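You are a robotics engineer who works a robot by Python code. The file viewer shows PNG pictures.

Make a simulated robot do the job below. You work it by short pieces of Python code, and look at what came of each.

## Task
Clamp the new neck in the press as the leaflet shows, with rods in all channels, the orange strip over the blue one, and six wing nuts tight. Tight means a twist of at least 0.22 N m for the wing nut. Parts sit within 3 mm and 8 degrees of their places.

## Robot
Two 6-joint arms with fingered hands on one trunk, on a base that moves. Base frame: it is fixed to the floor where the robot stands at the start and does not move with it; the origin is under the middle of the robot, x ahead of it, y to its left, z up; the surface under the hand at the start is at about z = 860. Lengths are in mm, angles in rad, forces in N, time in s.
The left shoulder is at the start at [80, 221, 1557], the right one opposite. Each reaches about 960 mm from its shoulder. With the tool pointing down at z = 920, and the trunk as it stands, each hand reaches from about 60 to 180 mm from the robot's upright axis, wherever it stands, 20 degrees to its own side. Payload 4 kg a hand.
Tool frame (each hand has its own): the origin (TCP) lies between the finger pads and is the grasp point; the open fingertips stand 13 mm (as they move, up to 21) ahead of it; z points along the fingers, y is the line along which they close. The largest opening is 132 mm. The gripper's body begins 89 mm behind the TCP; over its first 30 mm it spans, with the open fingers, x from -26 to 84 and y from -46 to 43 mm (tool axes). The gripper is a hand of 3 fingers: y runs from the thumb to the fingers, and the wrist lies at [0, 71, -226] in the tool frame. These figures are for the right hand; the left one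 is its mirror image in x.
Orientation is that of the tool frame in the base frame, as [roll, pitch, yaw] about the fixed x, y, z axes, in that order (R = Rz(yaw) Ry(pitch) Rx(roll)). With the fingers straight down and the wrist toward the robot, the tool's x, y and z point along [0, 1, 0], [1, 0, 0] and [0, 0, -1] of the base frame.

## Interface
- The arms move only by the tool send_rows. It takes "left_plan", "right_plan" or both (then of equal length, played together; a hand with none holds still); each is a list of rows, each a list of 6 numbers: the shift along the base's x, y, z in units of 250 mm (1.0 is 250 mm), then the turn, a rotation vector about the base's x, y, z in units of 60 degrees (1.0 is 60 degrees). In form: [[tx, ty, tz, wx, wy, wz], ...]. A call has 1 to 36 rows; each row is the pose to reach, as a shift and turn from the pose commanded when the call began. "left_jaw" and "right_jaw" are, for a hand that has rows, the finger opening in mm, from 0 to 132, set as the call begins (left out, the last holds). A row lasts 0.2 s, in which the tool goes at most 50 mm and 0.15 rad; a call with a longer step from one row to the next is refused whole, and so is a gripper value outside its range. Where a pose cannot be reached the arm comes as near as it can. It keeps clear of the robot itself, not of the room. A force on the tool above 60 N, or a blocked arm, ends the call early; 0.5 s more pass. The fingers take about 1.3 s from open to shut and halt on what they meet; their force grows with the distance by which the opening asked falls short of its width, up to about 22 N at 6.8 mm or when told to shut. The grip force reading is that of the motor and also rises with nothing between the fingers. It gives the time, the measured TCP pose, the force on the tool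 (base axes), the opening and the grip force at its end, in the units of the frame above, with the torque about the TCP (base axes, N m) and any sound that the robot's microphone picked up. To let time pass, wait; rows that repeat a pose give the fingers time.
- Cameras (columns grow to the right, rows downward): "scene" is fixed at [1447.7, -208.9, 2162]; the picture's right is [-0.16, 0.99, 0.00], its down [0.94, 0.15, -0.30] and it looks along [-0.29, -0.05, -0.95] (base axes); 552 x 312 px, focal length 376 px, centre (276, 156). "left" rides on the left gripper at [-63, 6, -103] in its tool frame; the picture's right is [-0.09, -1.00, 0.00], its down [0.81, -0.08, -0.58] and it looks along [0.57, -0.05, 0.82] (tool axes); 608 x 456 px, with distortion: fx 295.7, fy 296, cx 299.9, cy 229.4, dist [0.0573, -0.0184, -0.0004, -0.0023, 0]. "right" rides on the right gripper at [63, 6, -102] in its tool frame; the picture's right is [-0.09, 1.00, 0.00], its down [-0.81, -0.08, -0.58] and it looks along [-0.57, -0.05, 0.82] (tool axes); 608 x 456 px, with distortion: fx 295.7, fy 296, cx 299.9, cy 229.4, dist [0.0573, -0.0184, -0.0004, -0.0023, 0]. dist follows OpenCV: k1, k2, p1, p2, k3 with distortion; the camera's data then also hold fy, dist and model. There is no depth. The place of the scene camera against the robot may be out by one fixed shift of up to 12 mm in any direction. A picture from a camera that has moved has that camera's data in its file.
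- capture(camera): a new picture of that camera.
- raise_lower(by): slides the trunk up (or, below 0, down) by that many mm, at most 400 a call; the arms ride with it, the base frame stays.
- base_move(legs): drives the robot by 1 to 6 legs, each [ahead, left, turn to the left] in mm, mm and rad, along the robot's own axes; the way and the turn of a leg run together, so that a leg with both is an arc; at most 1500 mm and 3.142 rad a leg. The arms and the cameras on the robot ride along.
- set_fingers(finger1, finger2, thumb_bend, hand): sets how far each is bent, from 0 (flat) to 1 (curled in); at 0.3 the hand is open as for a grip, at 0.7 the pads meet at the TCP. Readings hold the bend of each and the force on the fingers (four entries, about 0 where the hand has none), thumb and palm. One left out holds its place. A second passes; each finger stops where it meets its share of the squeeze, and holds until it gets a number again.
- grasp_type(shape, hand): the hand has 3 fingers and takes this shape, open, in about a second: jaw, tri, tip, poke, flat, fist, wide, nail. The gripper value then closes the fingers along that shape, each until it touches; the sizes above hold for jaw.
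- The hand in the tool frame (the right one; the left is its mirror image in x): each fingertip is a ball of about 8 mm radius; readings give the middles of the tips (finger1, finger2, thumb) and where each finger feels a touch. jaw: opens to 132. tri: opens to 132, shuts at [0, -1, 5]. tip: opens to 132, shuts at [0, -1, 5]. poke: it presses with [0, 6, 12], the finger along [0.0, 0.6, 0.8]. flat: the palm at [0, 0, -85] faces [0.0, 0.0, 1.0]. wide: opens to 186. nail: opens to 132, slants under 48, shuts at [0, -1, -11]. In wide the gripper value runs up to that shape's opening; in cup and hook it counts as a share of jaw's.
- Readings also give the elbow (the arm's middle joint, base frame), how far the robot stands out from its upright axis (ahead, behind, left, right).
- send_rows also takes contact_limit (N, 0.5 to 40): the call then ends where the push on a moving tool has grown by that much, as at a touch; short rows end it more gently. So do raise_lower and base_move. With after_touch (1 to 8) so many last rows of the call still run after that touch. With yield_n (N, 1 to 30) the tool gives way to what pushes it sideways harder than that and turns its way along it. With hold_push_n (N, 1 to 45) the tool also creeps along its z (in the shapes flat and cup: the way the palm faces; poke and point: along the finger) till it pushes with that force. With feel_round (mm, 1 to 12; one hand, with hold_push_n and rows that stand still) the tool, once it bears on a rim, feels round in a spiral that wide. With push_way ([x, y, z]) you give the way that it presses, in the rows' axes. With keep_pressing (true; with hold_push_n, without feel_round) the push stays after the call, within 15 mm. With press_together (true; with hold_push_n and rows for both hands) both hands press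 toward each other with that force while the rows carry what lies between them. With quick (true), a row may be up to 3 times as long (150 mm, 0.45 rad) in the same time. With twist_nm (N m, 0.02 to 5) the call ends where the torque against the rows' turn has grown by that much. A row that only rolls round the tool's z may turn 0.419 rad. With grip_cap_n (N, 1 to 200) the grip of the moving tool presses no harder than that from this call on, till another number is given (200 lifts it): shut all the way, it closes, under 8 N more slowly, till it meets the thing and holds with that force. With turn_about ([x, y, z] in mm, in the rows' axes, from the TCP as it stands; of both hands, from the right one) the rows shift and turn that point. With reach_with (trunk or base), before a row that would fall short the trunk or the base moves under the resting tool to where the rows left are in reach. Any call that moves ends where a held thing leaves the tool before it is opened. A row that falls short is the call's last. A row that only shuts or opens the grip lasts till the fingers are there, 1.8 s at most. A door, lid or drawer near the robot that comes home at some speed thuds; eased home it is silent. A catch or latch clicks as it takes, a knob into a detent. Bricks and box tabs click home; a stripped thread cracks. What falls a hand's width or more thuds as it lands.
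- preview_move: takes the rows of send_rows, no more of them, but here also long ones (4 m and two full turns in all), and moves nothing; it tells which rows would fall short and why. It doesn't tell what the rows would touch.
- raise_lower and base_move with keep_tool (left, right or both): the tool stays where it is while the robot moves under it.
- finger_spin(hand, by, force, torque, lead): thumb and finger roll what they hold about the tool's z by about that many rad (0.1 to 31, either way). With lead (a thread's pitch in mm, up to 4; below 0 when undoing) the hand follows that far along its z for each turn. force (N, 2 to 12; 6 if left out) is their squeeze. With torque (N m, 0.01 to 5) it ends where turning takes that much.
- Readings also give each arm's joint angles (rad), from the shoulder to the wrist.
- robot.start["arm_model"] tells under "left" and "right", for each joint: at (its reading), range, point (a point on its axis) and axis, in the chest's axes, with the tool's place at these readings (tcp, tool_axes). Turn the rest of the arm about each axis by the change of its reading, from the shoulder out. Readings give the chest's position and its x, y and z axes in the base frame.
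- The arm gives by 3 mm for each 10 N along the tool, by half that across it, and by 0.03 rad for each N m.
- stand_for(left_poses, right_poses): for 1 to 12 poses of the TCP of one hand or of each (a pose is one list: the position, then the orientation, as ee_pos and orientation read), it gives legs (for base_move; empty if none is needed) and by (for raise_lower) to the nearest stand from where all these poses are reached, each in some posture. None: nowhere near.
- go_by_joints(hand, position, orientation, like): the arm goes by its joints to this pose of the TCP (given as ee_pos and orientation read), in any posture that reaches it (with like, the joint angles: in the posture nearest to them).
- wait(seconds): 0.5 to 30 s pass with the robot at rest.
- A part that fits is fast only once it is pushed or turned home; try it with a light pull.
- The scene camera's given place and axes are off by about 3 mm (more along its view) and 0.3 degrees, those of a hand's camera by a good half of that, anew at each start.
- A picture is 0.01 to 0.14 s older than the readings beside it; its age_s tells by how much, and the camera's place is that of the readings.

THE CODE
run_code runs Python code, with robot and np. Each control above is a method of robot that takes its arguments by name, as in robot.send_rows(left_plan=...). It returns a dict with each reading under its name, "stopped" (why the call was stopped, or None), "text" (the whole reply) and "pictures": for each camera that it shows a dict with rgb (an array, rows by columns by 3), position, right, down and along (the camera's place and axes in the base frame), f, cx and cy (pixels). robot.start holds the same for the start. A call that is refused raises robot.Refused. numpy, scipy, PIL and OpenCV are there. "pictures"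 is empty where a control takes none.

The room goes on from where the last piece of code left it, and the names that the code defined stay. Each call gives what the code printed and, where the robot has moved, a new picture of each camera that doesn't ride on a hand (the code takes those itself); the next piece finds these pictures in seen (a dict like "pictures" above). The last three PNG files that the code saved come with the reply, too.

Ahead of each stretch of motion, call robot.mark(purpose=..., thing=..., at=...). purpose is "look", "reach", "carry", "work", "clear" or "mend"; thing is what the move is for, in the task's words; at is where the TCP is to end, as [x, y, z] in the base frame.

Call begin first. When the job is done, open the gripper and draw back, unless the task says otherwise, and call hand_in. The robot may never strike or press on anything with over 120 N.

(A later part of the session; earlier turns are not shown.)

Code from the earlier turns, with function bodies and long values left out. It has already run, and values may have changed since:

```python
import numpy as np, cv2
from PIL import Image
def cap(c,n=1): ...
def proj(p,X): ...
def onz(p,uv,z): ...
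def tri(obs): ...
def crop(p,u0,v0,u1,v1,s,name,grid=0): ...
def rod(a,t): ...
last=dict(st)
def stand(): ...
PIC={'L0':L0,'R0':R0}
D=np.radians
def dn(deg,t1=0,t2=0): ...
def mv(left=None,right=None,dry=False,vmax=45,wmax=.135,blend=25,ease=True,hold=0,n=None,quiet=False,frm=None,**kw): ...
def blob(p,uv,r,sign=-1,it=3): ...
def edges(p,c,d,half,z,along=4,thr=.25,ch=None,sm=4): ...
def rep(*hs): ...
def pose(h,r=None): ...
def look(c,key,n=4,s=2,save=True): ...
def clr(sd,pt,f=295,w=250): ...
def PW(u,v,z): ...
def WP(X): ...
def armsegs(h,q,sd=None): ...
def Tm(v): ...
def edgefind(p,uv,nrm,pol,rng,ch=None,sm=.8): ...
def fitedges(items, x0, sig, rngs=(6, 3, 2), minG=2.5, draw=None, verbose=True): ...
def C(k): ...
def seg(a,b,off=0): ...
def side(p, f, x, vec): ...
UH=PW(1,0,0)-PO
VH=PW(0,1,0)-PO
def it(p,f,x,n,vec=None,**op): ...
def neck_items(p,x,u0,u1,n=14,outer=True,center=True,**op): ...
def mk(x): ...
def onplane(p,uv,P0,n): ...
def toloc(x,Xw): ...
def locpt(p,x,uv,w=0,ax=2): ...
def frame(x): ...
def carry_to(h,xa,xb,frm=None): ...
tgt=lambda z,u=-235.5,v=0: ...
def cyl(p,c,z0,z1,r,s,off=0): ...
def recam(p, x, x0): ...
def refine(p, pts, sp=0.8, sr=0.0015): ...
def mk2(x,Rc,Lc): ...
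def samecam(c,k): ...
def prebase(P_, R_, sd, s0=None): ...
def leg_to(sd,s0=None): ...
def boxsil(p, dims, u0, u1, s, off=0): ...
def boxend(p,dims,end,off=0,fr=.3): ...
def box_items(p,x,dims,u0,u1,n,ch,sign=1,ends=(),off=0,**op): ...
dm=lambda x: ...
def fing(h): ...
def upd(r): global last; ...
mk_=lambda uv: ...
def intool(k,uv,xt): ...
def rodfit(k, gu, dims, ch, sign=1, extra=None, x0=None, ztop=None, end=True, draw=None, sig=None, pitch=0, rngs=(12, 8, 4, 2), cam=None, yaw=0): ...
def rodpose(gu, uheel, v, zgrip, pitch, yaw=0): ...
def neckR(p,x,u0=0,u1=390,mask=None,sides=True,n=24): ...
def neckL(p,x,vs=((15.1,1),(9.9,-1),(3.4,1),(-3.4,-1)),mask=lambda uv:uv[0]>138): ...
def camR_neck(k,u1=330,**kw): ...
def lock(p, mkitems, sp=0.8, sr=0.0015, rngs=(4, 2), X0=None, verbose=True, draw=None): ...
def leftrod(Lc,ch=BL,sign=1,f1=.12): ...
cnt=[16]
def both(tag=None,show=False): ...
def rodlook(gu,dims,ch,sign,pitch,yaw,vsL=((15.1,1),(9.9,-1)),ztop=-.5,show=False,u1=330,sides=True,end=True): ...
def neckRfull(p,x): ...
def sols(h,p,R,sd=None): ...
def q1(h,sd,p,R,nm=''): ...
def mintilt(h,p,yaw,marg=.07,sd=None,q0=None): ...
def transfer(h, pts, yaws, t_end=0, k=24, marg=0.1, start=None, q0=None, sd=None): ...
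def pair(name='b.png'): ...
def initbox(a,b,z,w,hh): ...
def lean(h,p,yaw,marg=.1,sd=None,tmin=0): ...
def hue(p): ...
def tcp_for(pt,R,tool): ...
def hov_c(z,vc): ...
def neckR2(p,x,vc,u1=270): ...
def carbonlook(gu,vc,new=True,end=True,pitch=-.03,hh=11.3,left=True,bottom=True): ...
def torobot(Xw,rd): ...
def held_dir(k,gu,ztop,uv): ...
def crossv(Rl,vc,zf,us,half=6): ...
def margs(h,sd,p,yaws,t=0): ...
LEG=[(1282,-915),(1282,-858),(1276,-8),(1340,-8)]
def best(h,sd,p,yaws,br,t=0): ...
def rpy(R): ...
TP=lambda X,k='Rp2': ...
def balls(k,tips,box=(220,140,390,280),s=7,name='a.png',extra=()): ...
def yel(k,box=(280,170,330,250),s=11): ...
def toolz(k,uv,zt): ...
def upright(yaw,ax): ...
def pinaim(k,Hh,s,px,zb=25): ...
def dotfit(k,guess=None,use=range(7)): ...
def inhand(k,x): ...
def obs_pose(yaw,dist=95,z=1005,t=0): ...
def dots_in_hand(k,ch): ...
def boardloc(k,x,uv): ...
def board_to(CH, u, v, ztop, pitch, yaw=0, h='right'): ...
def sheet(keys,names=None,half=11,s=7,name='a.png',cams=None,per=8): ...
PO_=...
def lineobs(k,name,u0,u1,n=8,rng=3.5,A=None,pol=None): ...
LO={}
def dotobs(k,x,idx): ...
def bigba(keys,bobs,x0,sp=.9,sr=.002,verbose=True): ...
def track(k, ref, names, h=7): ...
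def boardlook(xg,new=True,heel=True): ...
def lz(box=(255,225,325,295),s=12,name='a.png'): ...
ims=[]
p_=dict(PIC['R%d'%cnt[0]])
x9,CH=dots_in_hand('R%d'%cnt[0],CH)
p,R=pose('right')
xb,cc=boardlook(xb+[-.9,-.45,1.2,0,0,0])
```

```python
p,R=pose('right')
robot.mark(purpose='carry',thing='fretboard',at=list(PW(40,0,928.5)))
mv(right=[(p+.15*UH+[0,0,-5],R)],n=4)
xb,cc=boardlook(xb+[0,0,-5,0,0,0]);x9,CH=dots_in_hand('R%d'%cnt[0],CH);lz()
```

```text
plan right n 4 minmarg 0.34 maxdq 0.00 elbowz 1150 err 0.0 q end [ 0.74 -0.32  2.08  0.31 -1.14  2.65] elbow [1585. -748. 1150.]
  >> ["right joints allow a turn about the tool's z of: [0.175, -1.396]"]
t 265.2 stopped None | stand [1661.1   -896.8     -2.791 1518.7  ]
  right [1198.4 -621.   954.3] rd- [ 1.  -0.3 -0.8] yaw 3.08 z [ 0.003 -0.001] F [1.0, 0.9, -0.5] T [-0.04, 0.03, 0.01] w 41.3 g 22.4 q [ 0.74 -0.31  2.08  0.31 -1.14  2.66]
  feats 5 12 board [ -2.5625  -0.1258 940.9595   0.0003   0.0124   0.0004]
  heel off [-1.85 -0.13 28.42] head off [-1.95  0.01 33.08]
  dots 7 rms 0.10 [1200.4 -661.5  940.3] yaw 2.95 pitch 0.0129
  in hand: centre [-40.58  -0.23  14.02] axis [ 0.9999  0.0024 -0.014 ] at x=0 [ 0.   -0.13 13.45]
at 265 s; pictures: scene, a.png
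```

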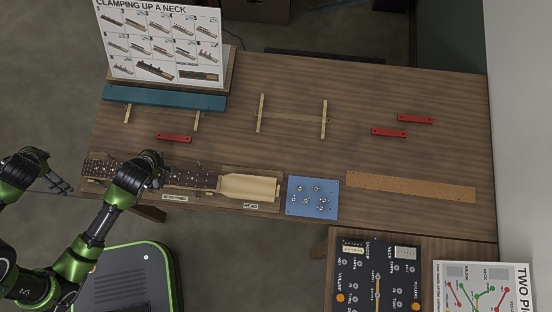

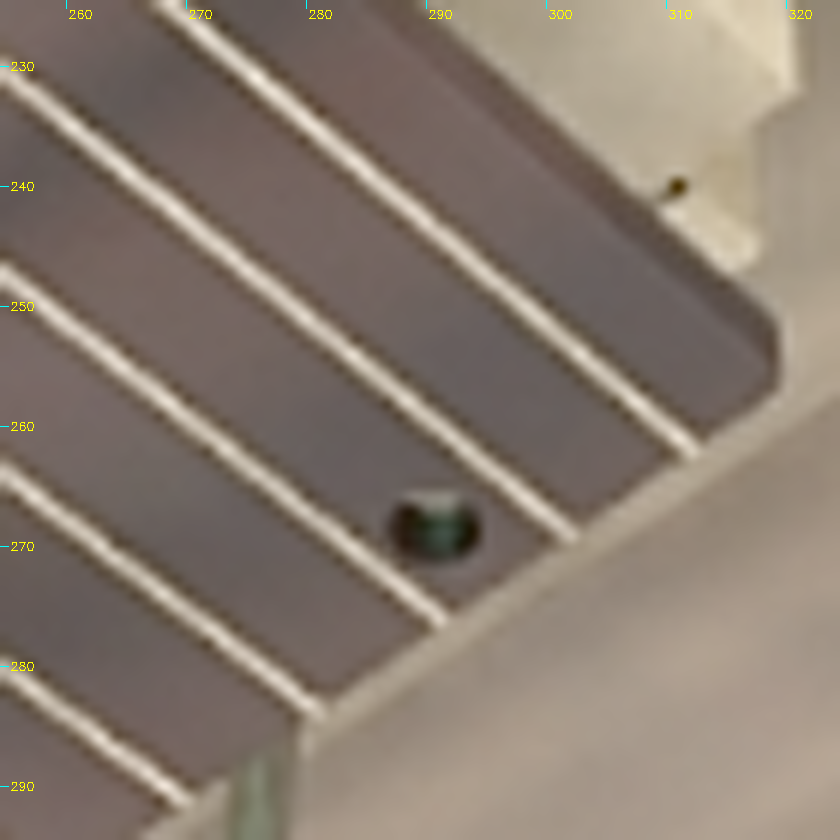

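```python
p,R=pose('right')
robot.mark(purpose='mend',thing='fretboard',at=list(p+[0,0,-1]))
mv(right=[(p+[0,0,6],R),(p+1.2*UH+.1*VH+[0,0,6.5],R),(p+1.2*UH+.1*VH+[0,0,-1],R)],n=9,blend=.4)
xb,cc=boardlook(xb+[1.2,0,-2,0,.005,0]);x9,CH=dots_in_hand('R%d'%cnt[0],CH);lz()
```

```text
plan right n 9 minmarg 0.34 maxdq 0.01 elbowz 1150 err 0.0 q end [ 0.75 -0.32  2.08  0.31 -1.14  2.65] elbow [1585. -748. 1150.]
  >> ["right joints allow a turn about the tool's z of: [0.175, -1.396]"]
t 267.5 stopped None | stand [1661.    -896.8     -2.791 1518.7  ]
  right [1197.9 -619.   952.9] rd- [0.2 0.2 0.3] yaw 3.09 z [0.003 0.001] F [0.3, 1.1, -1.6] T [0.06, -0.02, 0.01] w 41.3 g 21.3 q [ 0.75 -0.31  2.08  0.31 -1.14  2.65]
  feats 5 12 board [ -1.0726  -0.474  939.0086   0.0003   0.0209   0.0002]
  heel off [-0.33 -0.43 24.72] head off [-0.48 -0.38 32.58]
  dots 7 rms 0.09 [1199.9 -659.6  938.5] yaw 2.96 pitch 0.0227
  in hand: centre [-40.58  -0.24  14.37] axis [ 0.9998  0.0025 -0.022 ] at x=0 [ 0.   -0.14 13.48]
at 267 s; pictures: scene, a.png
```

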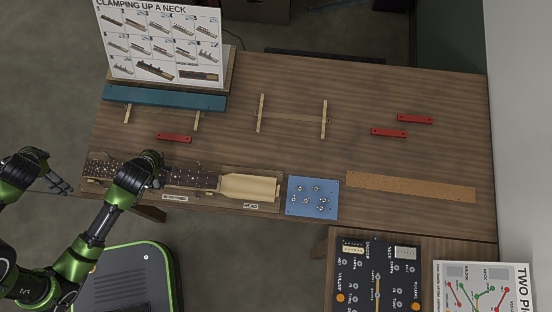

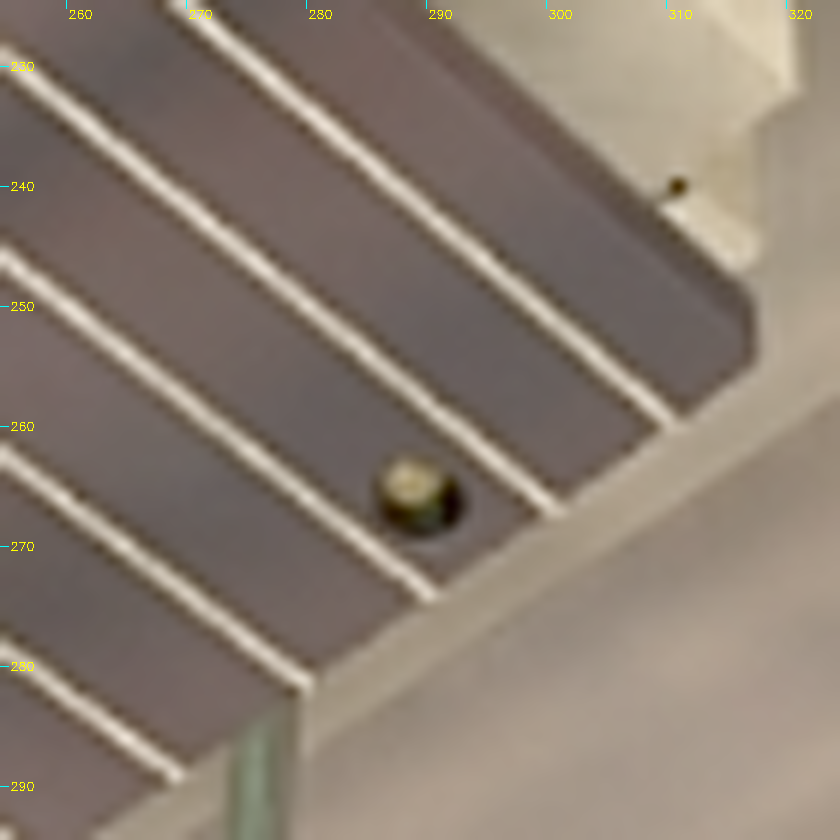

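```python
p,R=pose('right')
robot.mark(purpose='carry',thing='fretboard',at=list(PW(40,0,928.5)))
mv(right=[(p+[0,0,-7],R)],n=5)
xb,cc=boardlook(xb+[0,0,-7,0,0,0]);x9,CH=dots_in_hand('R%d'%cnt[0],CH);lz();fing('right')
S_=cap('scene',6);crop(S_,170,155,240,205,14,'b.png',10);
```

```text
plan right n 5 minmarg 0.35 maxdq 0.00 elbowz 1150 err 0.0 q end [ 0.75 -0.32  2.06  0.31 -1.12  2.64] elbow [1585. -748. 1150.]
  >> ["right joints allow a turn about the tool's z of: [0.175, -1.396]"]
t 268.8 stopped None | stand [1661.1   -896.8     -2.791 1518.7  ]
  right [1198.  -619.4  945.8] rd- [-0.6  0.6  0.3] yaw 3.10 z [0.003 0.   ] F [-0.3, -0.2, -0.8] T [0.04, -0.05, -0.01] w 41.3 g 21.8 q [ 0.75 -0.32  2.06  0.32 -1.12  2.64]
  feats 4 12 board [ -0.8513  -0.2573 932.3735   0.0003   0.0217   0.0006]
  heel off [-0.1  -0.3  17.92] head off [-0.27 -0.08 26.08]
  dots 7 rms 0.08 [1200.  -660.   931.4] yaw 2.96 pitch 0.0225
  in hand: centre [-40.58  -0.24  14.39] axis [ 0.9997  0.0025 -0.0224] at x=0 [ 0.   -0.14 13.48]
  tips [[11.8, 29.0, 5.8], [-12.0, 28.7, 5.1], [-0.5, -27.2, 2.8]] ff [9.5, 8.5, 0.1, 0.0, 17.3, 0.0] touch [[11.9, 29.5, 14.7], [-11.3, 29.5, 14.1], [0.2, -28.1, 12.4]]
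at 269 s; pictures: scene, a.png, b.png
```

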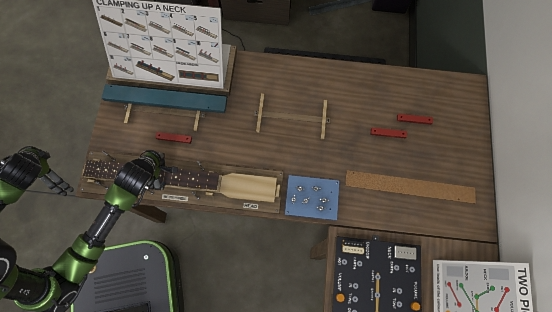

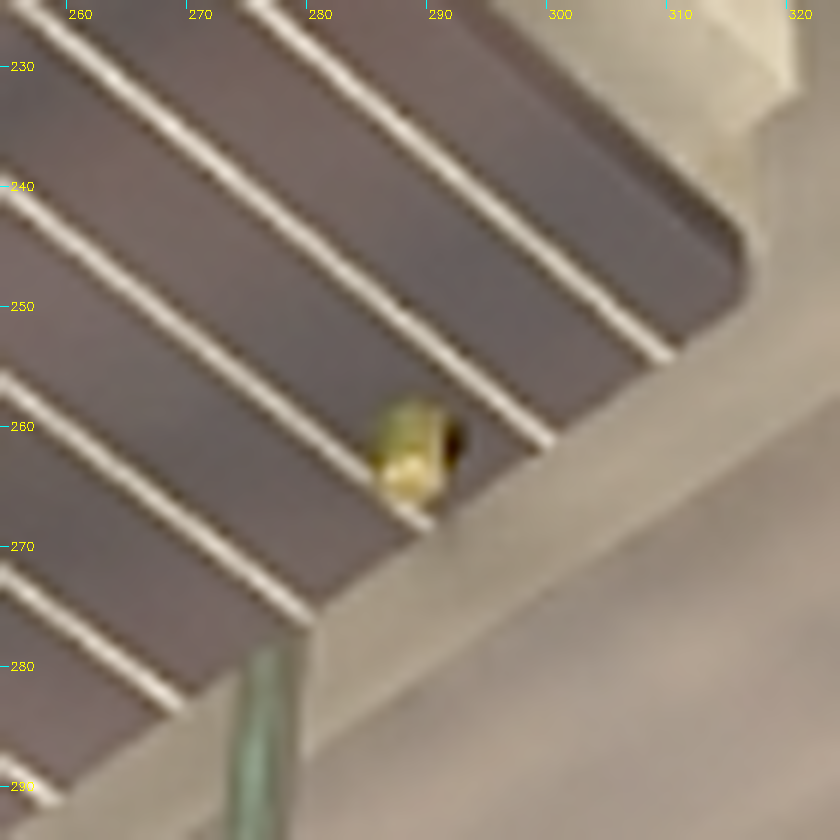

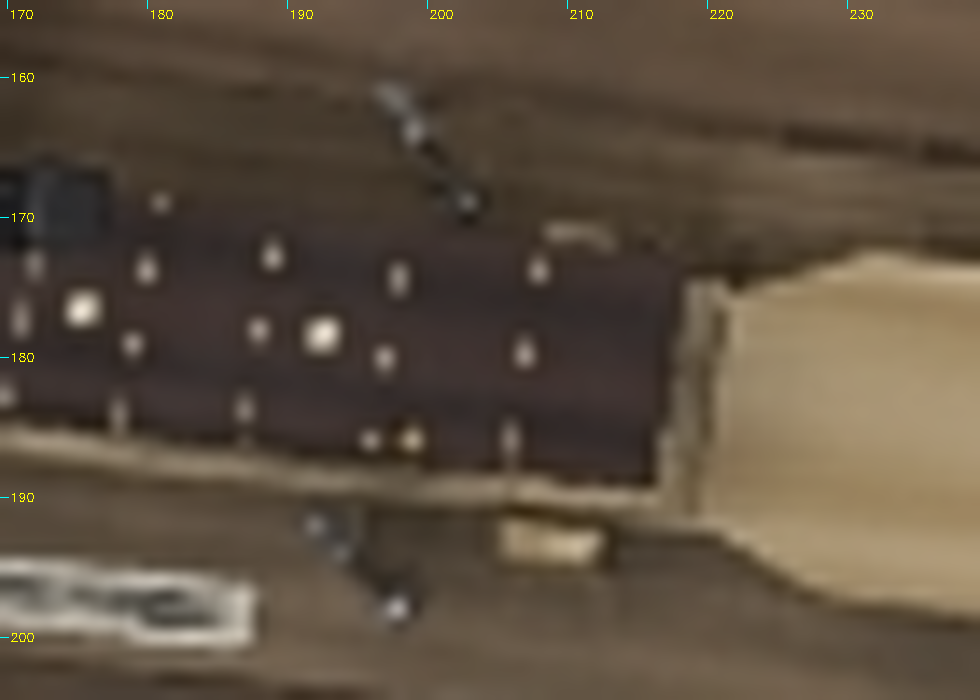

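```python
p,R=pose('right');R2=rod(VH,-.016)@R;print((R2@CH[1]),(R@CH[1]))
p2=p.copy();p2[2]=927.2
mv(right=[(p2,R2)],n=8,contact_limit=3)
xb,cc=boardlook(np.r_[xb[:2],915.3,0,0.001,0]);x9,CH=dots_in_hand('R%d'%cnt[0],CH);lz();fing('right')
```

```text
[-0.05164894  0.99864409  0.00650932] [-0.05163679  0.99841227  0.02250746]
  plan right n 8 minmarg 0.36 maxdq 0.01 elbowz 1150 err 0.0 q end [ 0.76 -0.32  2.    0.34 -1.08  2.62] elbow [1584. -748. 1150.]
  >> ["right joints allow a turn about the tool's z of: [0.175, -1.396]", "stopped in row 8 (right hand): the force on the tool changed by as much as was asked; the commanded pose now lies on the row's line, as far along as the tool got"]
t 271.2 stopped stopped in row 8 (right hand): the force on the tool changed by as much as was asked; the commanded pose now lies on the row's line, as far along as the tool got | stand [1661.1   -896.6     -2.791 1518.6  ]
  right [1198.6 -620.1  928.8] rd- [-0.2 -0.8  0.4] yaw 3.07 z [ 0.003 -0.017] F [0.6, 0.0, -0.2] T [-0.01, -0.03, -0.04] w 41.5 g 22.1 q [ 0.76 -0.31  2.01  0.35 -1.08  2.62]
  feats 2 12 board [ -1.4728  -0.3131 916.3392  -0.      -0.0012   0.0004]
  heel off [-0.77 -0.31  6.58] head off [-0.84 -0.17  6.14]
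  dots 7 rms 0.11 [1200.5 -660.9  915.3] yaw 2.94 pitch -0.0002
  in hand: centre [-40.57  -0.22  14.21] axis [ 0.9999  0.0023 -0.017 ] at x=0 [ 0.   -0.13 13.52]
  tips [[11.8, 29.0, 5.8], [-12.0, 28.7, 5.1], [-0.5, -27.2, 2.8]] ff [9.2, 8.8, 0.0, 0.1, 17.4, 0.0] touch [[11.5, 28.7, 13.4], [-11.2, 28.3, 14.3], [0.6, -29.0, 13.2]]
at 271 s; pictures: scene, a.png
```

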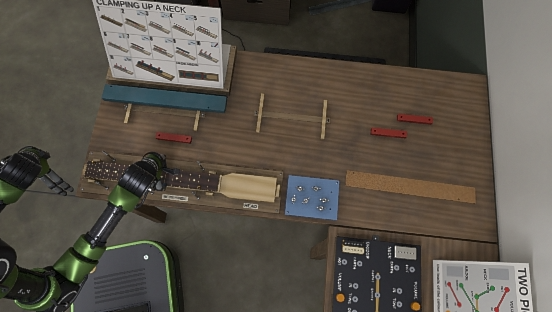

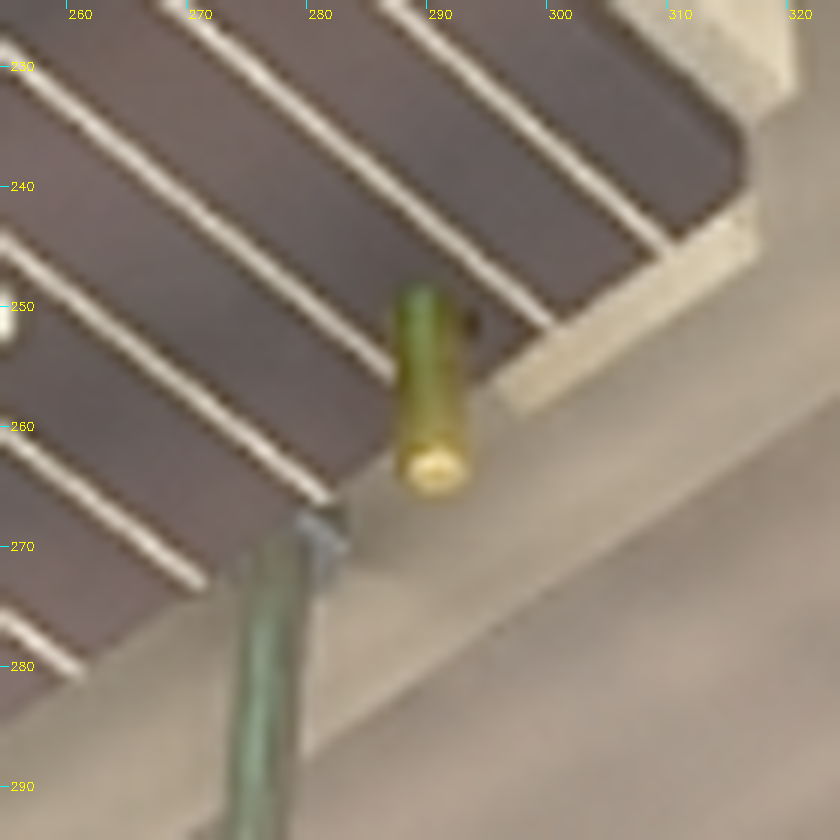

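```python
p,R=pose('right')
mv(right=[(p+.7*UH+.1*VH,R)],n=1,quiet=True)
robot.mark(purpose='clear',thing='fretboard',at=list(p+[0,0,80]))
p,R=pose('right');mv(right=[(p,R)],n=1,right_jaw=62,quiet=True);fing('right');rep('right')
xb,cc=boardlook(xb+[.7,.1,0,0,0,0]);lz()
XF=xb.copy()
```

```text
>> ["right joints allow a turn about the tool's z of: [0.175, -1.396]"]
  >> ["right joints allow a turn about the tool's z of: [0.175, -1.396]"]
  tips [[12.0, 39.5, 4.9], [-11.6, 39.0, 4.6], [-0.6, -39.9, 3.8]] ff [0.1, 0.1, 0.1, 0.0, 0.0, 0.0] touch None
t 272.8 stopped None | stand [1661.2   -896.9     -2.791 1518.7  ]
  right [1197.9 -618.9  929.7] rd- [ 0.3 -0.1  0.8] yaw 3.10 z [ 0.    -0.017] F [-0.3, -0.2, -1.0] T [0.02, 0.02, 0.0] w 62.2 g 0.2 q [ 0.76 -0.31  2.01  0.35 -1.08  2.62]
  feats 3 12 board [ -1.0143  -0.9844 915.9653  -0.      -0.0016  -0.0001]
  heel off [-0.32 -0.89  6.29] head off [-0.37 -0.93  5.7 ]
at 273 s; pictures: scene, a.png
```

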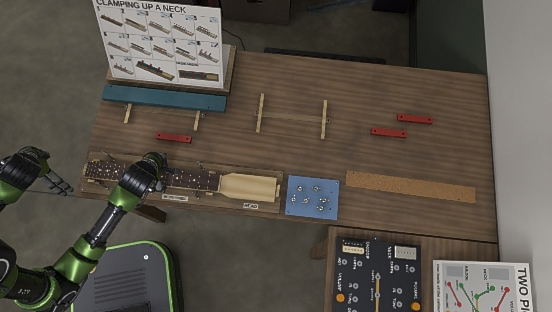

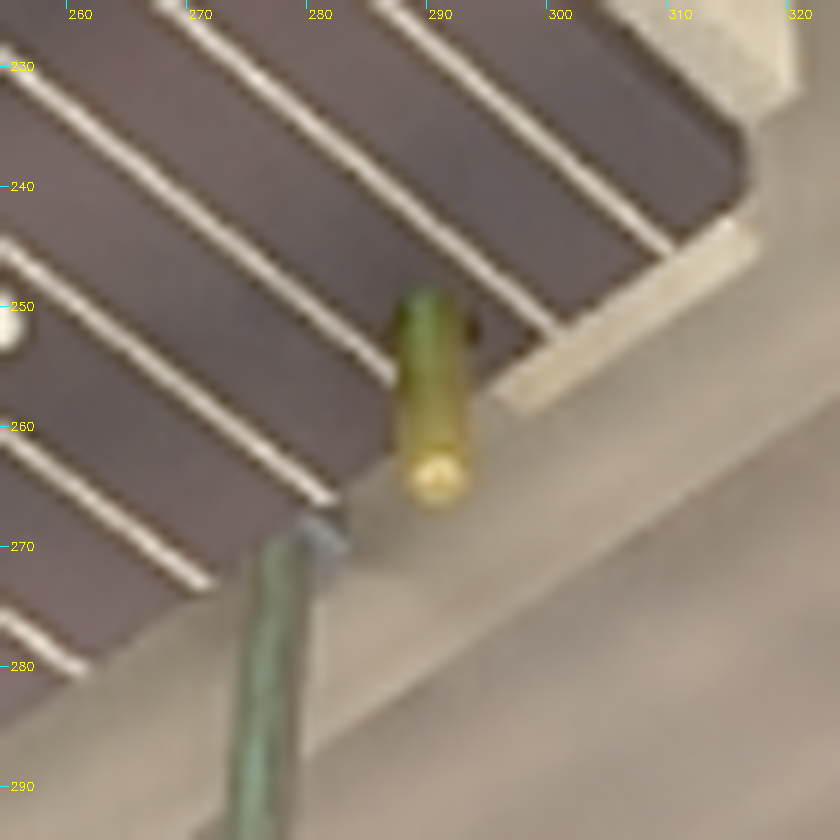

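```python
kr='R%d'%cnt[0];kl='L%d'%cnt[0];KF=(kr,kl);CF=cc
uvL=blob(PIC[kl],(290.8,264.2),2.6,1);print(uvL,WP(onz(cc[kl],uvL,932.5)))
uvp=proj(cc[kr],onz(cc[kl],uvL,932.5));print(uvp)
p_=dict(PIC[kr]);crop(p_,275,416,335,456,14,'b.png',5)
p,R=pose('right')
robot.mark(purpose='reach',thing='cork',at=[1080,276,877])
mv(right=[(p+[0,0,62],R),(PW(110,0,1002),dn(3)),(PW(175,-2,1000),dn(3))],right_jaw=66)
look('right','Rh1');
```

```text
[291.089026   263.84201403] [-207.22581342  -22.87775073  932.5       ]
[299.47369734 452.26093282]
  plan right n 6 minmarg 0.36 maxdq 0.12 elbowz 1142 err 0.0 q end [ 1.11 -0.07  2.    0.49 -1.42  2.39] elbow [1503. -710. 1142.]
  >> ["right joints allow a turn about the tool's z of: [0.524, -0.873]"]
t 274.6 stopped None | stand [1660.9   -896.4     -2.791 1518.7  ]
  right [1189.9 -484.7 1000.3] rd- [ 0.3 -0.1  0.1] yaw 3.18 z [ 0.002 -0.   ] F [0.3, -0.3, 0.0] T [-0.02, -0.01, -0.02] w 65.2 g 0.1 q [ 1.11 -0.07  2.    0.49 -1.42  2.38]
at 275 s; pictures: scene, b.png, Rh1.png
```

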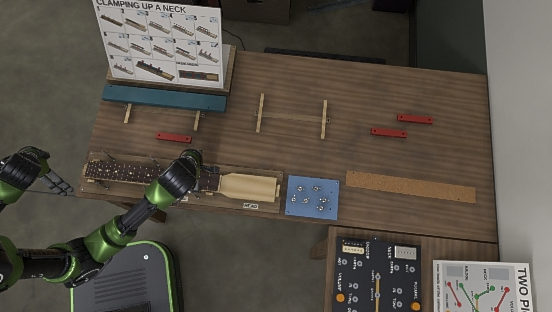

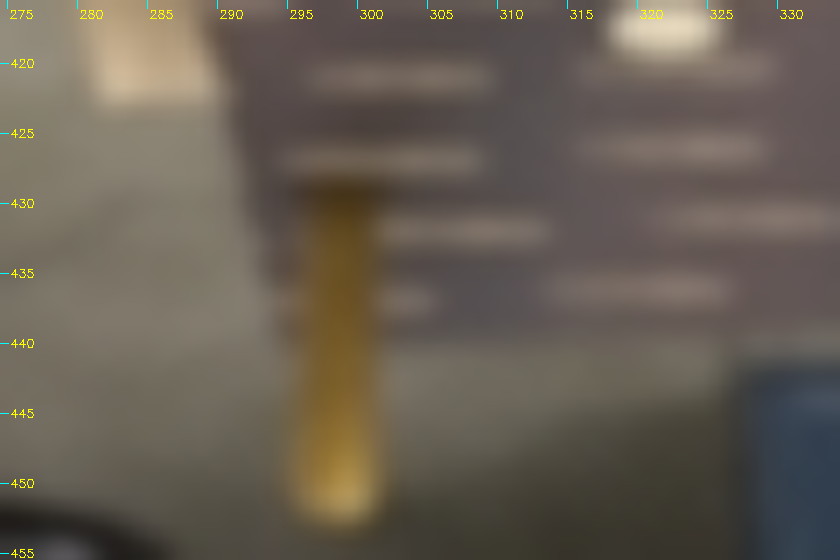

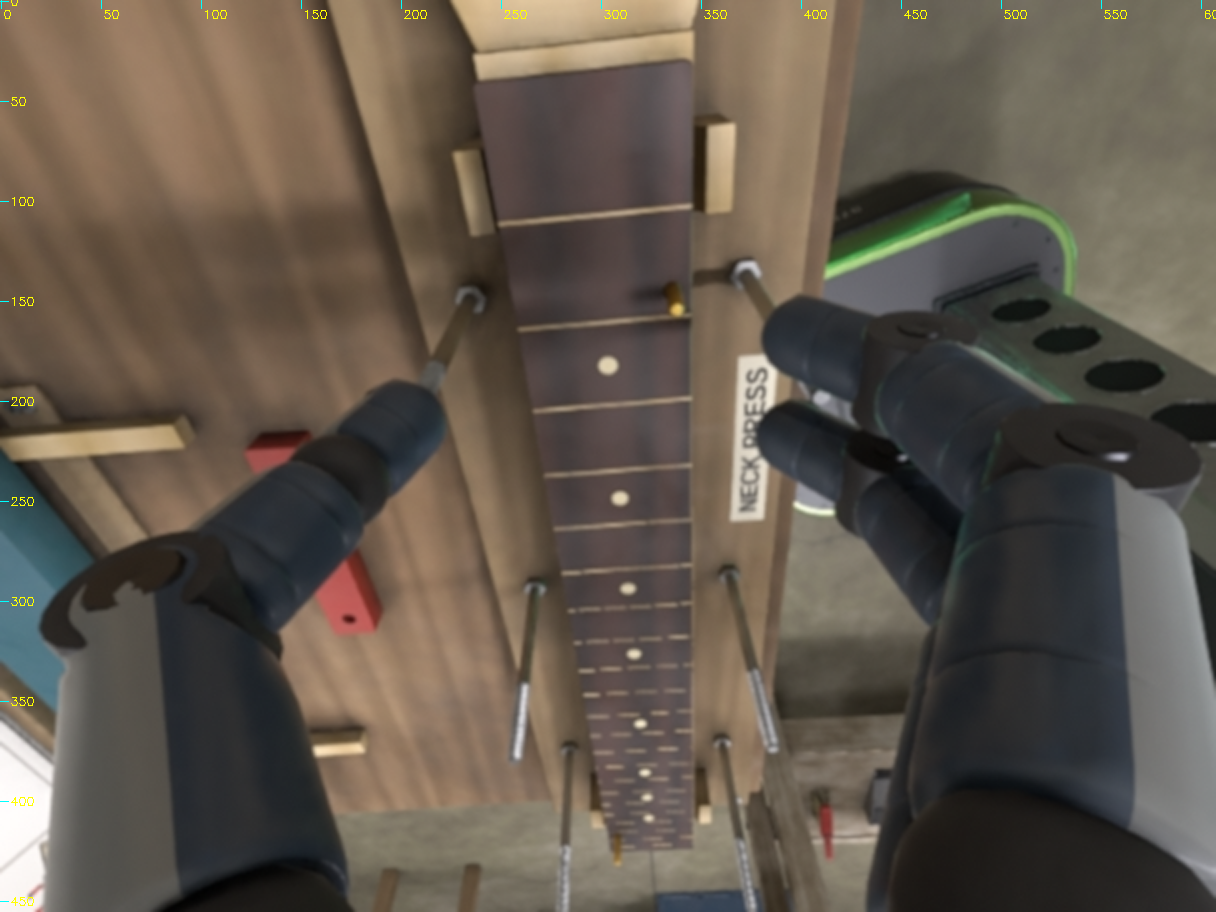

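```python
X_,e=tri([(CF[KF[1]],(290.8,264.1)),(CF[KF[0]],(298.3,451.6))]);print('heel pin top',WP(X_).round(2),e)
k='Rh1';PO_[k]={'bh':tuple(blob(PIC[k],(174.5,309.2),3.2))}
LO[k]=sum([lineobs(k,n_,42,110) for n_ in('l1','l2')],[])+lineobs(k,'pf',100,230)+lineobs(k,'pf',-230,40)
b={k:dotobs(k,XF,range(7)),KF[0]:dotobs(KF[0],XF,range(7)),KF[1]:dotobs(KF[1],XF,(4,5,6))}
c3,_,_,x3,_=bigba([k,KF[0],KF[1]],b,XF);print(x3.round(4))
crop(PIC[k],320,130,355,170,18,'a.png',5);crop(PIC[k],295,405,330,445,18,'b.png',5)
tp_=blob(PIC[k],(338.7,153.3),3.5,1);print(tp_)
for z in(932,932.5,933): print('head top',WP(onz(c3[k],tp_,z)).round(2))
print('head foot',WP(onz(c3[k],(336.4,145.3),916)).round(2))
```

```text
heel pin top [-206.52  -23.57  932.06] [array([0.3, 0.3]), array([ 0.3, -0.2])]
{('Rh1', 'p'): 0.22, ('Rh1', 'l'): 0.43, ('Rh1', 'b'): 0.41, ('R46', 'p'): 0.7, ('R46', 'l'): 0.16, ('R46', 'b'): 0.48, ('L46', 'p'): 0.53, ('L46', 'b'): 0.77}
  Rh1 [ 1.01 -0.42 -0.12] [-1.1 -1.3 -1. ]
  R46 [ 0.52 -0.08  0.21] [-0.8 -0.3  0.3]
  L46 [0.26 0.22 0.29] [-0.1  0.2 -0.3]
[ -1.006   -0.9691 915.9479  -0.      -0.0017   0.    ]
[338.33256348 154.53329626]
head top [168.72  21.79 932.  ]
head top [168.92  21.74 932.5 ]
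head top [169.12  21.69 933.  ]
head foot [168.59  22.27 916.  ]
at 275 s; pictures: a.png, b.png
```

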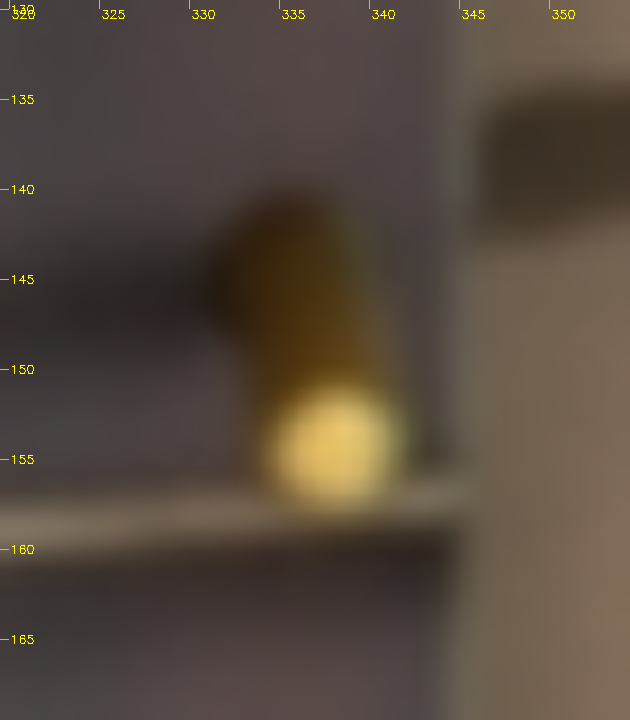

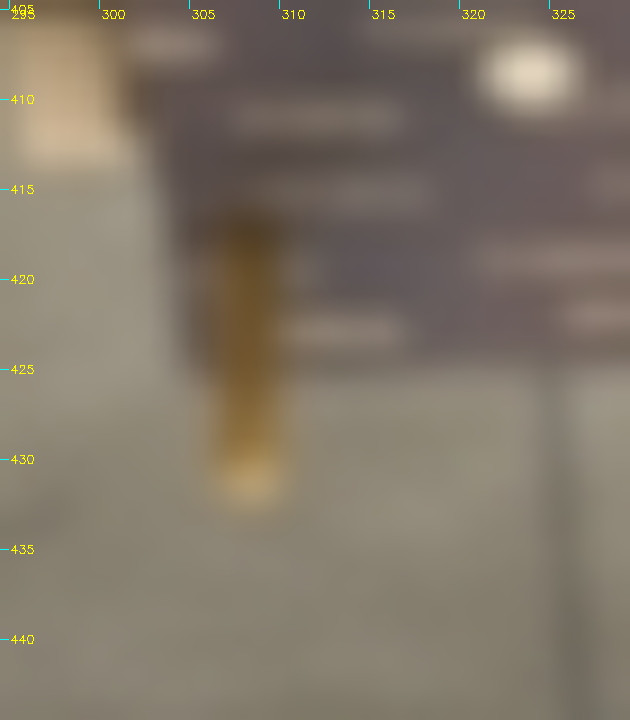

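```python
PINL=np.array([-206.6,-23.4,932.1]);PINH=np.array([168.8,21.8,932.1])
A=C('Rc1');print(onz(A,blob(PIC['Rc1'],(304.5,236),3),863))
SC=(1640,-360,D(200),stand()[3]);print([round(clr(SC,l)) for l in LEG])
KG=np.array([1080.3,275.6,940.]);pp,RR=prebase(KG,dn(1.4),SC);print(pp);q1('right',SC,np.r_[KG[:2],875],dn(1.4),'grip')
mv(right=[(pp+[30,-80,45],dn(2)),(pp,RR)])
r=upd(robot.base_move(legs=[leg_to(SC)]));rep('right','left')
look('right','Rk1');
```

```text
[1061.85474669   30.58171971  863.        ]
[275, 232, 205, 183]
[1100.47005467 -261.44352403  940.        ]
   grip [ 1.28  0.64  0.63  0.7  -0.95  1.85] marg 0.58 elbow [1338.   24. 1240.]
  plan right n 8 minmarg 0.58 maxdq 0.19 elbowz 1143 err 0.0 q end [ 1.28  0.55  0.98  0.61 -1.16  2.04] elbow [1374. -533. 1219.]
  >> ["right joints allow a turn about the tool's z of: [0.698, -0.873]"]
t 276.7 stopped None | stand [1659.8   -894.7     -2.791 1519.4  ]
  right [1100.8 -260.6  939.7] rd- [-1.2 -1.   0.1] yaw 1.44 z [-0.002 -0.   ] F [0.0, -0.6, 0.3] T [-0.01, -0.02, -0.04] w 65.3 g 0.2 q [ 1.28  0.55  0.98  0.61 -1.15  2.04]
t 280.7 stopped None | stand [1642.5   -363.2     -2.793 1517.7  ]
  right [1084.6  272.6  937.7] rd- [0.4 0.5 0.5] yaw 1.25 z [-0.003  0.   ] F [-0.5, 0.7, -0.2] T [0.05, -0.01, -0.03] w 65.3 g 0.0 q [ 1.28  0.55  0.98  0.62 -1.15  2.04]
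  left [1239.1 -398.6 1005. ] rd- [0.2 0.1 1.4] yaw 44.63 z [ 0.001 -0.005] F [0.5, 0.7, 0.0] T [0.04, 0.02, 0.01] w 131.9 g 0.1 q [-0.96  0.16  1.74 -0.7  -1.72 -1.92]
at 281 s; pictures: scene, Rk1.png
```

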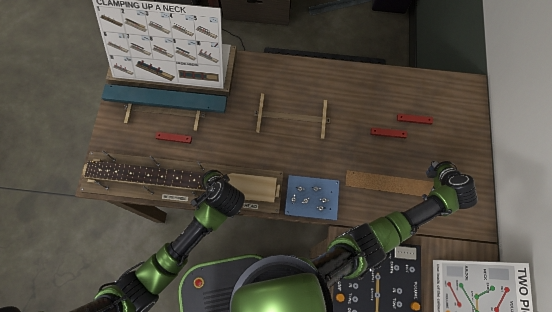

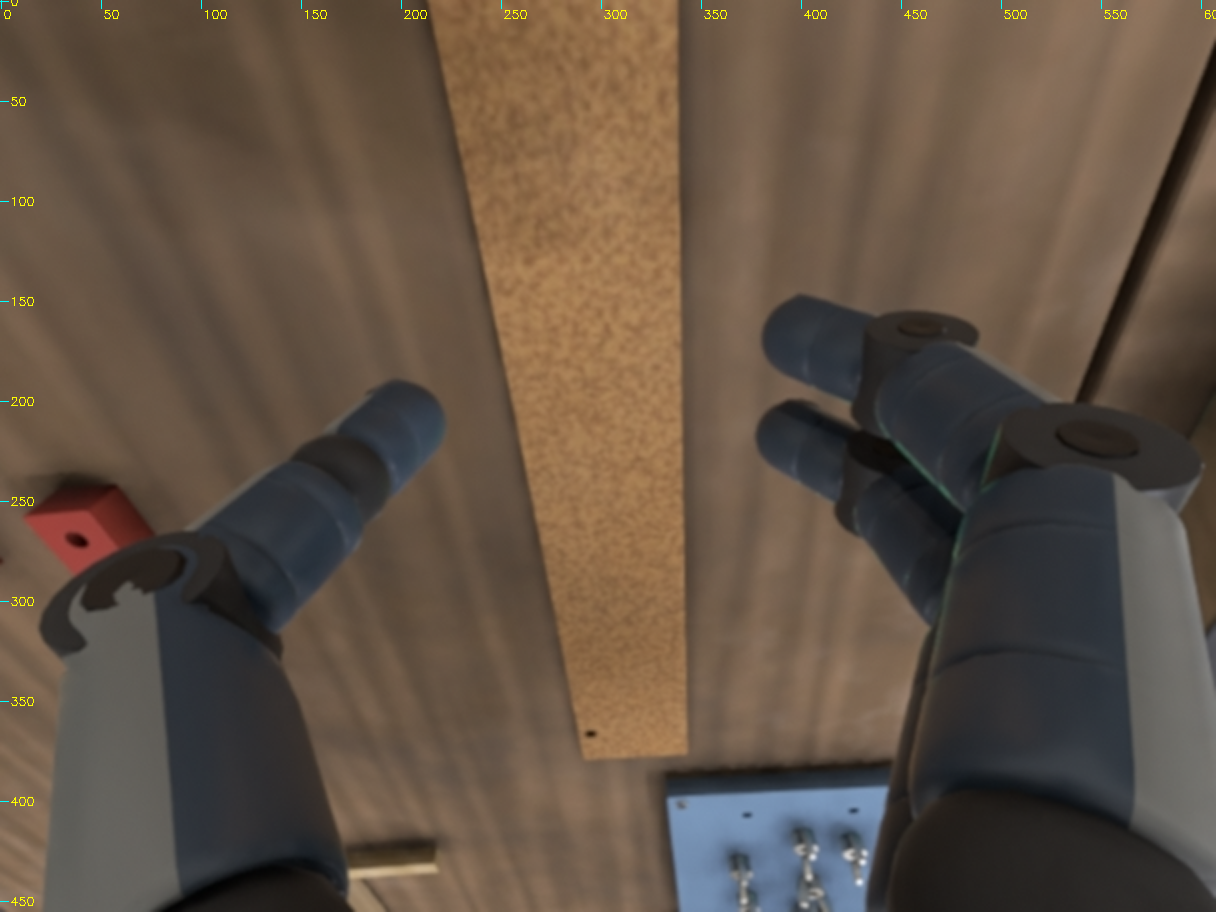

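```python
A=C('Rk1');B=C('Rc1');hk=blob(PIC['Rk1'],(295.3,366.8),3)
X_,e=tri([(A,hk),(B,blob(PIC['Rc1'],(304.5,236),3))]);print(X_.round(2),e)
X2,e=tri([(A,(291.3,379.7)),(B,(295.2,254.5))]);print(X2.round(2),e);X2,e=tri([(A,(343.6,376.8)),(B,(347.5,260.4))]);print(X2.round(2),e)
ZK=862.8
def corkline(k,z,ys,x0=1081):
    A=C(k);o=[]
    for y in ys:
        e=edges(A,np.array([x0-(y-236)*.025,y]),np.array([1.,0]),38,z,sm=4,thr=.35,along=6,ch=(.8,.2,-1))
        a=max([q for q in e if q[0]<-20],key=lambda q:q[1]);b=min([q for q in e if q[0]>20],key=lambda q:q[1]);o.append((y,x0-(y-236)*.025+(a[0]+b[0])/2,b[0]-a[0]))
    o=np.array(o);pf=np.polyfit(o[:,0],o[:,1],1);print('  widths',o[:,2].round(1),'res',(o[:,1]-np.polyval(pf,o[:,0])).round(2));return pf
pf=corkline('Rk1',ZK,[325,300,270,240,200,160,120,80,50]);KY=np.degrees(np.arctan(-pf[0]));print(KY,np.polyval(pf,276))
hl=onz(A,hk,ZK);print(hl,hl[0]-np.polyval(pf,hl[1]))
```

```text
[1062.02   29.52  861.47] [array([0.1, 0. ]), array([-0.1, -0. ])]
[1056.53    4.66  862.33] [array([0.5, 0.3]), array([-0.5, -0.3])]
[1114.63    6.36  861.82] [array([0.1, 0.1]), array([-0.1, -0.1])]
  widths [57.9 57.9 57.9 57.9 58.  58.2 57.8 58.1 57.9] res [-0.   -0.    0.02  0.03 -0.06  0.   -0.04  0.07 -0.02]
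1.2061503162778162 1079.4573105621557
[1062.15567944   31.87287153  862.8       ] -22.441582444123696
at 281 s; pictures: none, as the robot has not moved
```

```python
g=np.array([np.polyval(pf,276.5)+0.1,276.5])
mv(right=[(np.r_[g,895],dn(KY)),(np.r_[g,881],dn(KY))],n=6,right_jaw=50,grip_cap_n=14)
fing('right');look('right','Rk2');pf2=corkline('Rk2',ZK,[325,310,290,220,200,160,120,80,50]);p,R=pose('right');print(np.polyval(pf2,p[1])-p[0],np.degrees(np.arctan(-pf2[0])))
```

```text
plan right n 6 minmarg 0.58 maxdq 0.08 elbowz 1219 err 0.0 q end [ 1.28  0.65  0.63  0.7  -0.96  1.87] elbow [1339.   24. 1242.]
  >> ["right joints allow a turn about the tool's z of: [0.698, -0.175]"]
t 282.3 stopped None | stand [1642.9   -364.1     -2.793 1518.6  ]
  right [1079.3  275.1  881.5] rd- [-0.8 -0.5  0.5] yaw 1.34 z [-0.002  0.001] F [-0.8, 0.3, -0.3] T [-0.02, -0.01, -0.02] w 50.3 g 0.1 q [ 1.28  0.65  0.62  0.7  -0.95  1.86]
  tips [[12.0, 33.4, 4.8], [-12.2, 33.0, 5.3], [0.1, -34.1, 4.4]] ff [0.0, 0.1, 0.0, 0.0, 0.1, 0.0] touch None
  widths [57.8 57.7 57.5 57.8 57.8 57.8 57.7 57.7 57.7] res [ 0.06  0.04 -0.11  0.02 -0.03 -0.03  0.02  0.02 -0.  ]
0.1694800319201022 1.288229688689867
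at 282 s; pictures: scene, Rk2.png
```

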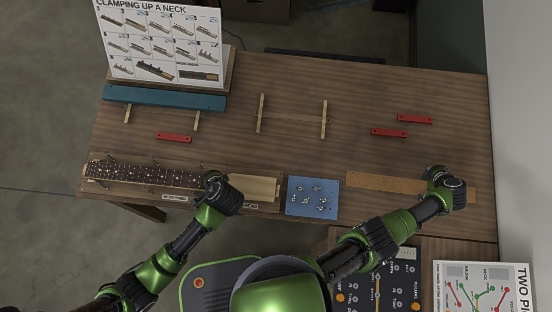

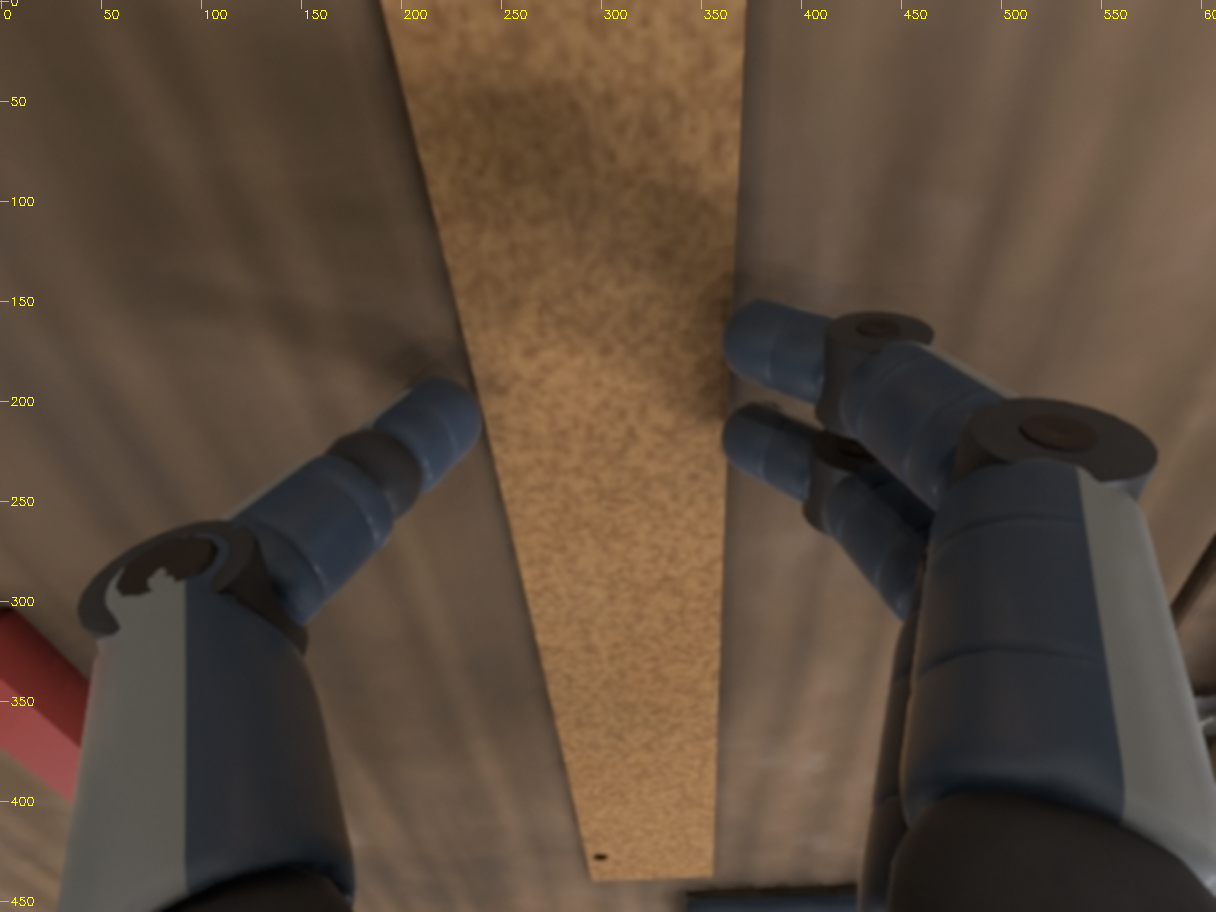

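```python
p,R=pose('right')
mv(right=[(np.r_[p[:2],874.8],R)],n=3,contact_limit=2.5);fing('right')
p,R=pose('right')
mv(right=[(p,R)],n=1,hold=5,right_jaw=0);fing('right');look('right','Rk3');
```

```text
plan right n 3 minmarg 0.54 maxdq 0.02 elbowz 1244 err 0.0 q end [ 1.28  0.67  0.57  0.72 -0.93  1.83] elbow [1336.   27. 1248.]
  >> ["right joints allow a turn about the tool's z of: [0.698, -0.175]"]
t 283.3 stopped None | stand [1642.9   -364.1     -2.793 1518.6  ]
  right [1079.8  275.7  875. ] rd- [-0.5 -0.3  0.4] yaw 1.28 z [-0.003  0.001] F [0.3, 0.3, 0.2] T [-0.01, 0.0, 0.01] w 50.3 g 0.1 q [ 1.28  0.67  0.57  0.72 -0.92  1.83]
  tips [[12.0, 33.4, 4.8], [-12.2, 33.0, 5.3], [0.1, -34.1, 4.4]] ff [0.2, 0.1, 0.0, 0.0, 0.2, 0.0] touch None
  plan right n 6 minmarg 0.54 maxdq 0.01 elbowz 1248 err 0.0 q end [ 1.28  0.67  0.57  0.72 -0.93  1.83] elbow [1336.   27. 1248.]
  >> ["right joints allow a turn about the tool's z of: [0.698, -0.175]"]
t 285.2 stopped None | stand [1643.3   -364.5     -2.792 1518.5  ]
  right [1078.8  275.6  876.9] rd- [-0.9  0.1  0.1] yaw 1.32 z [-0.002  0.004] F [-1.4, 0.3, 3.3] T [0.02, -0.04, -0.03] w 42.6 g 14.3 q [ 1.28  0.68  0.57  0.72 -0.92  1.83]
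  tips [[12.0, 22.1, 5.8], [-12.4, 30.6, 4.8], [0.1, -34.1, 4.4]] ff [4.6, 0.0, 0.0, 0.0, 4.2, 0.1] touch [[9.5, 21.4, 13.6], None, [2.8, -36.9, 14.4]]
at 285 s; pictures: scene, Rk3.png
```

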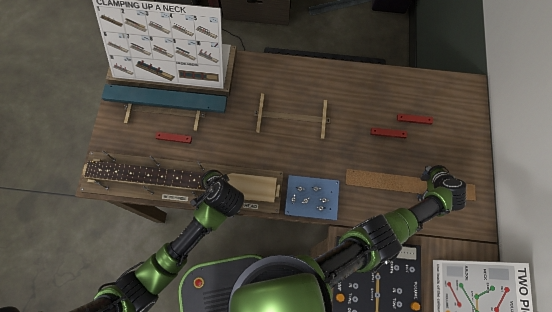

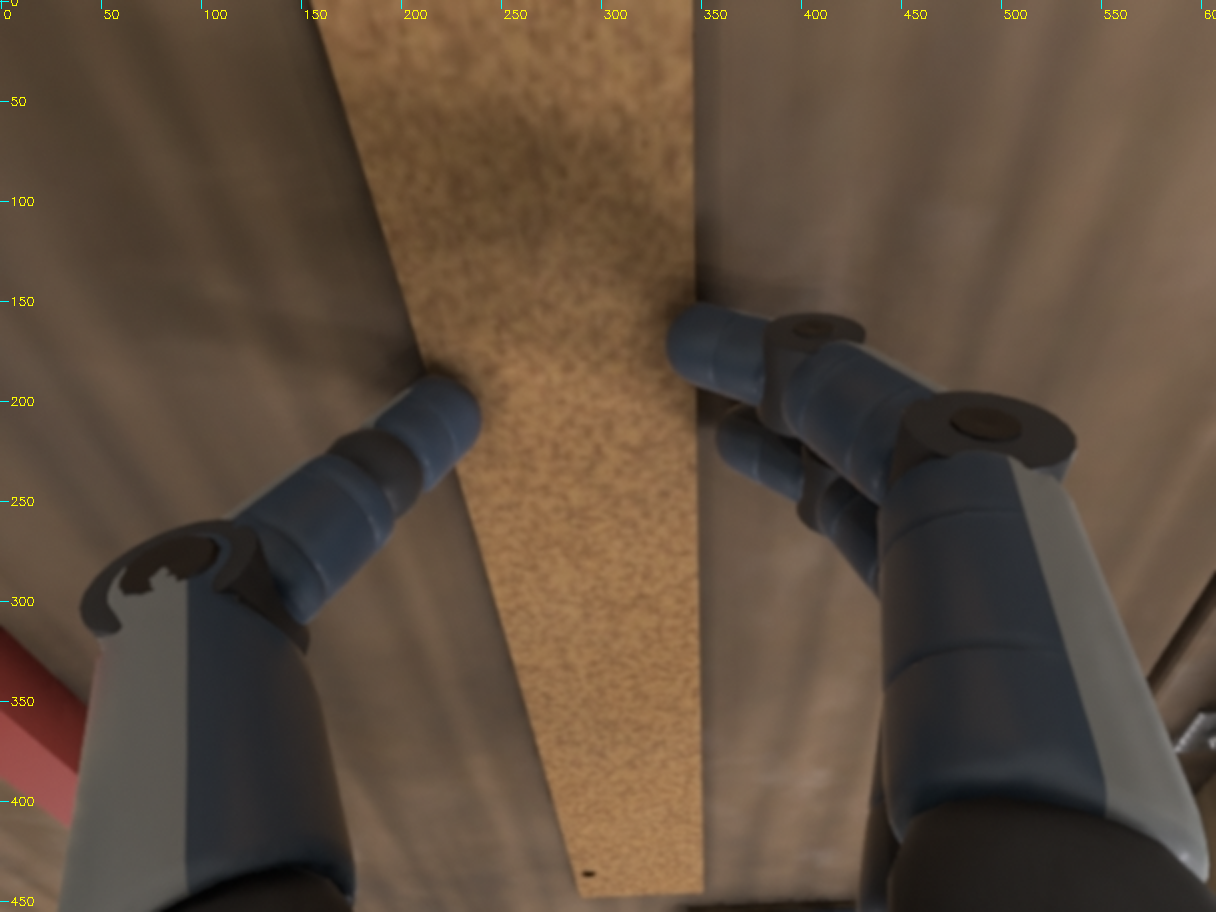

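```python
print(last['right_bend'])
r=upd(robot.wait(seconds=0.5));fing('right');print(last['right_bend'])
if last['right_finger forces'][1]<0.8 and last['right_fingertips'][1][1]>28:
    r=upd(robot.set_fingers(finger2=0.66,hand='right'));fing('right');print(last['right_bend'])
rep('right');look('right','Rk4');
```

```text
[0.62, 0.56, 0.55]
  tips [[12.2, 24.5, 5.9], [-11.5, 19.9, 3.3], [-0.1, -31.0, 4.6]] ff [11.5, 0.0, 0.0, 0.0, 11.1, 0.1] touch [[9.7, 24.5, 14.3], None, [3.6, -33.1, 13.8]]
[0.6, 0.63, 0.56]
t 285.7 stopped None | stand [1643.7   -364.9     -2.792 1518.9  ]
  right [1078.9  275.9  877.2] rd- [-0.2  0.4  0.4] yaw 1.34 z [-0.002  0.003] F [-0.4, -0.2, 4.0] T [0.02, -0.06, 0.0] w 39.5 g 14.0 q [ 1.28  0.68  0.57  0.72 -0.92  1.83]
at 286 s; pictures: scene, Rk4.png
```

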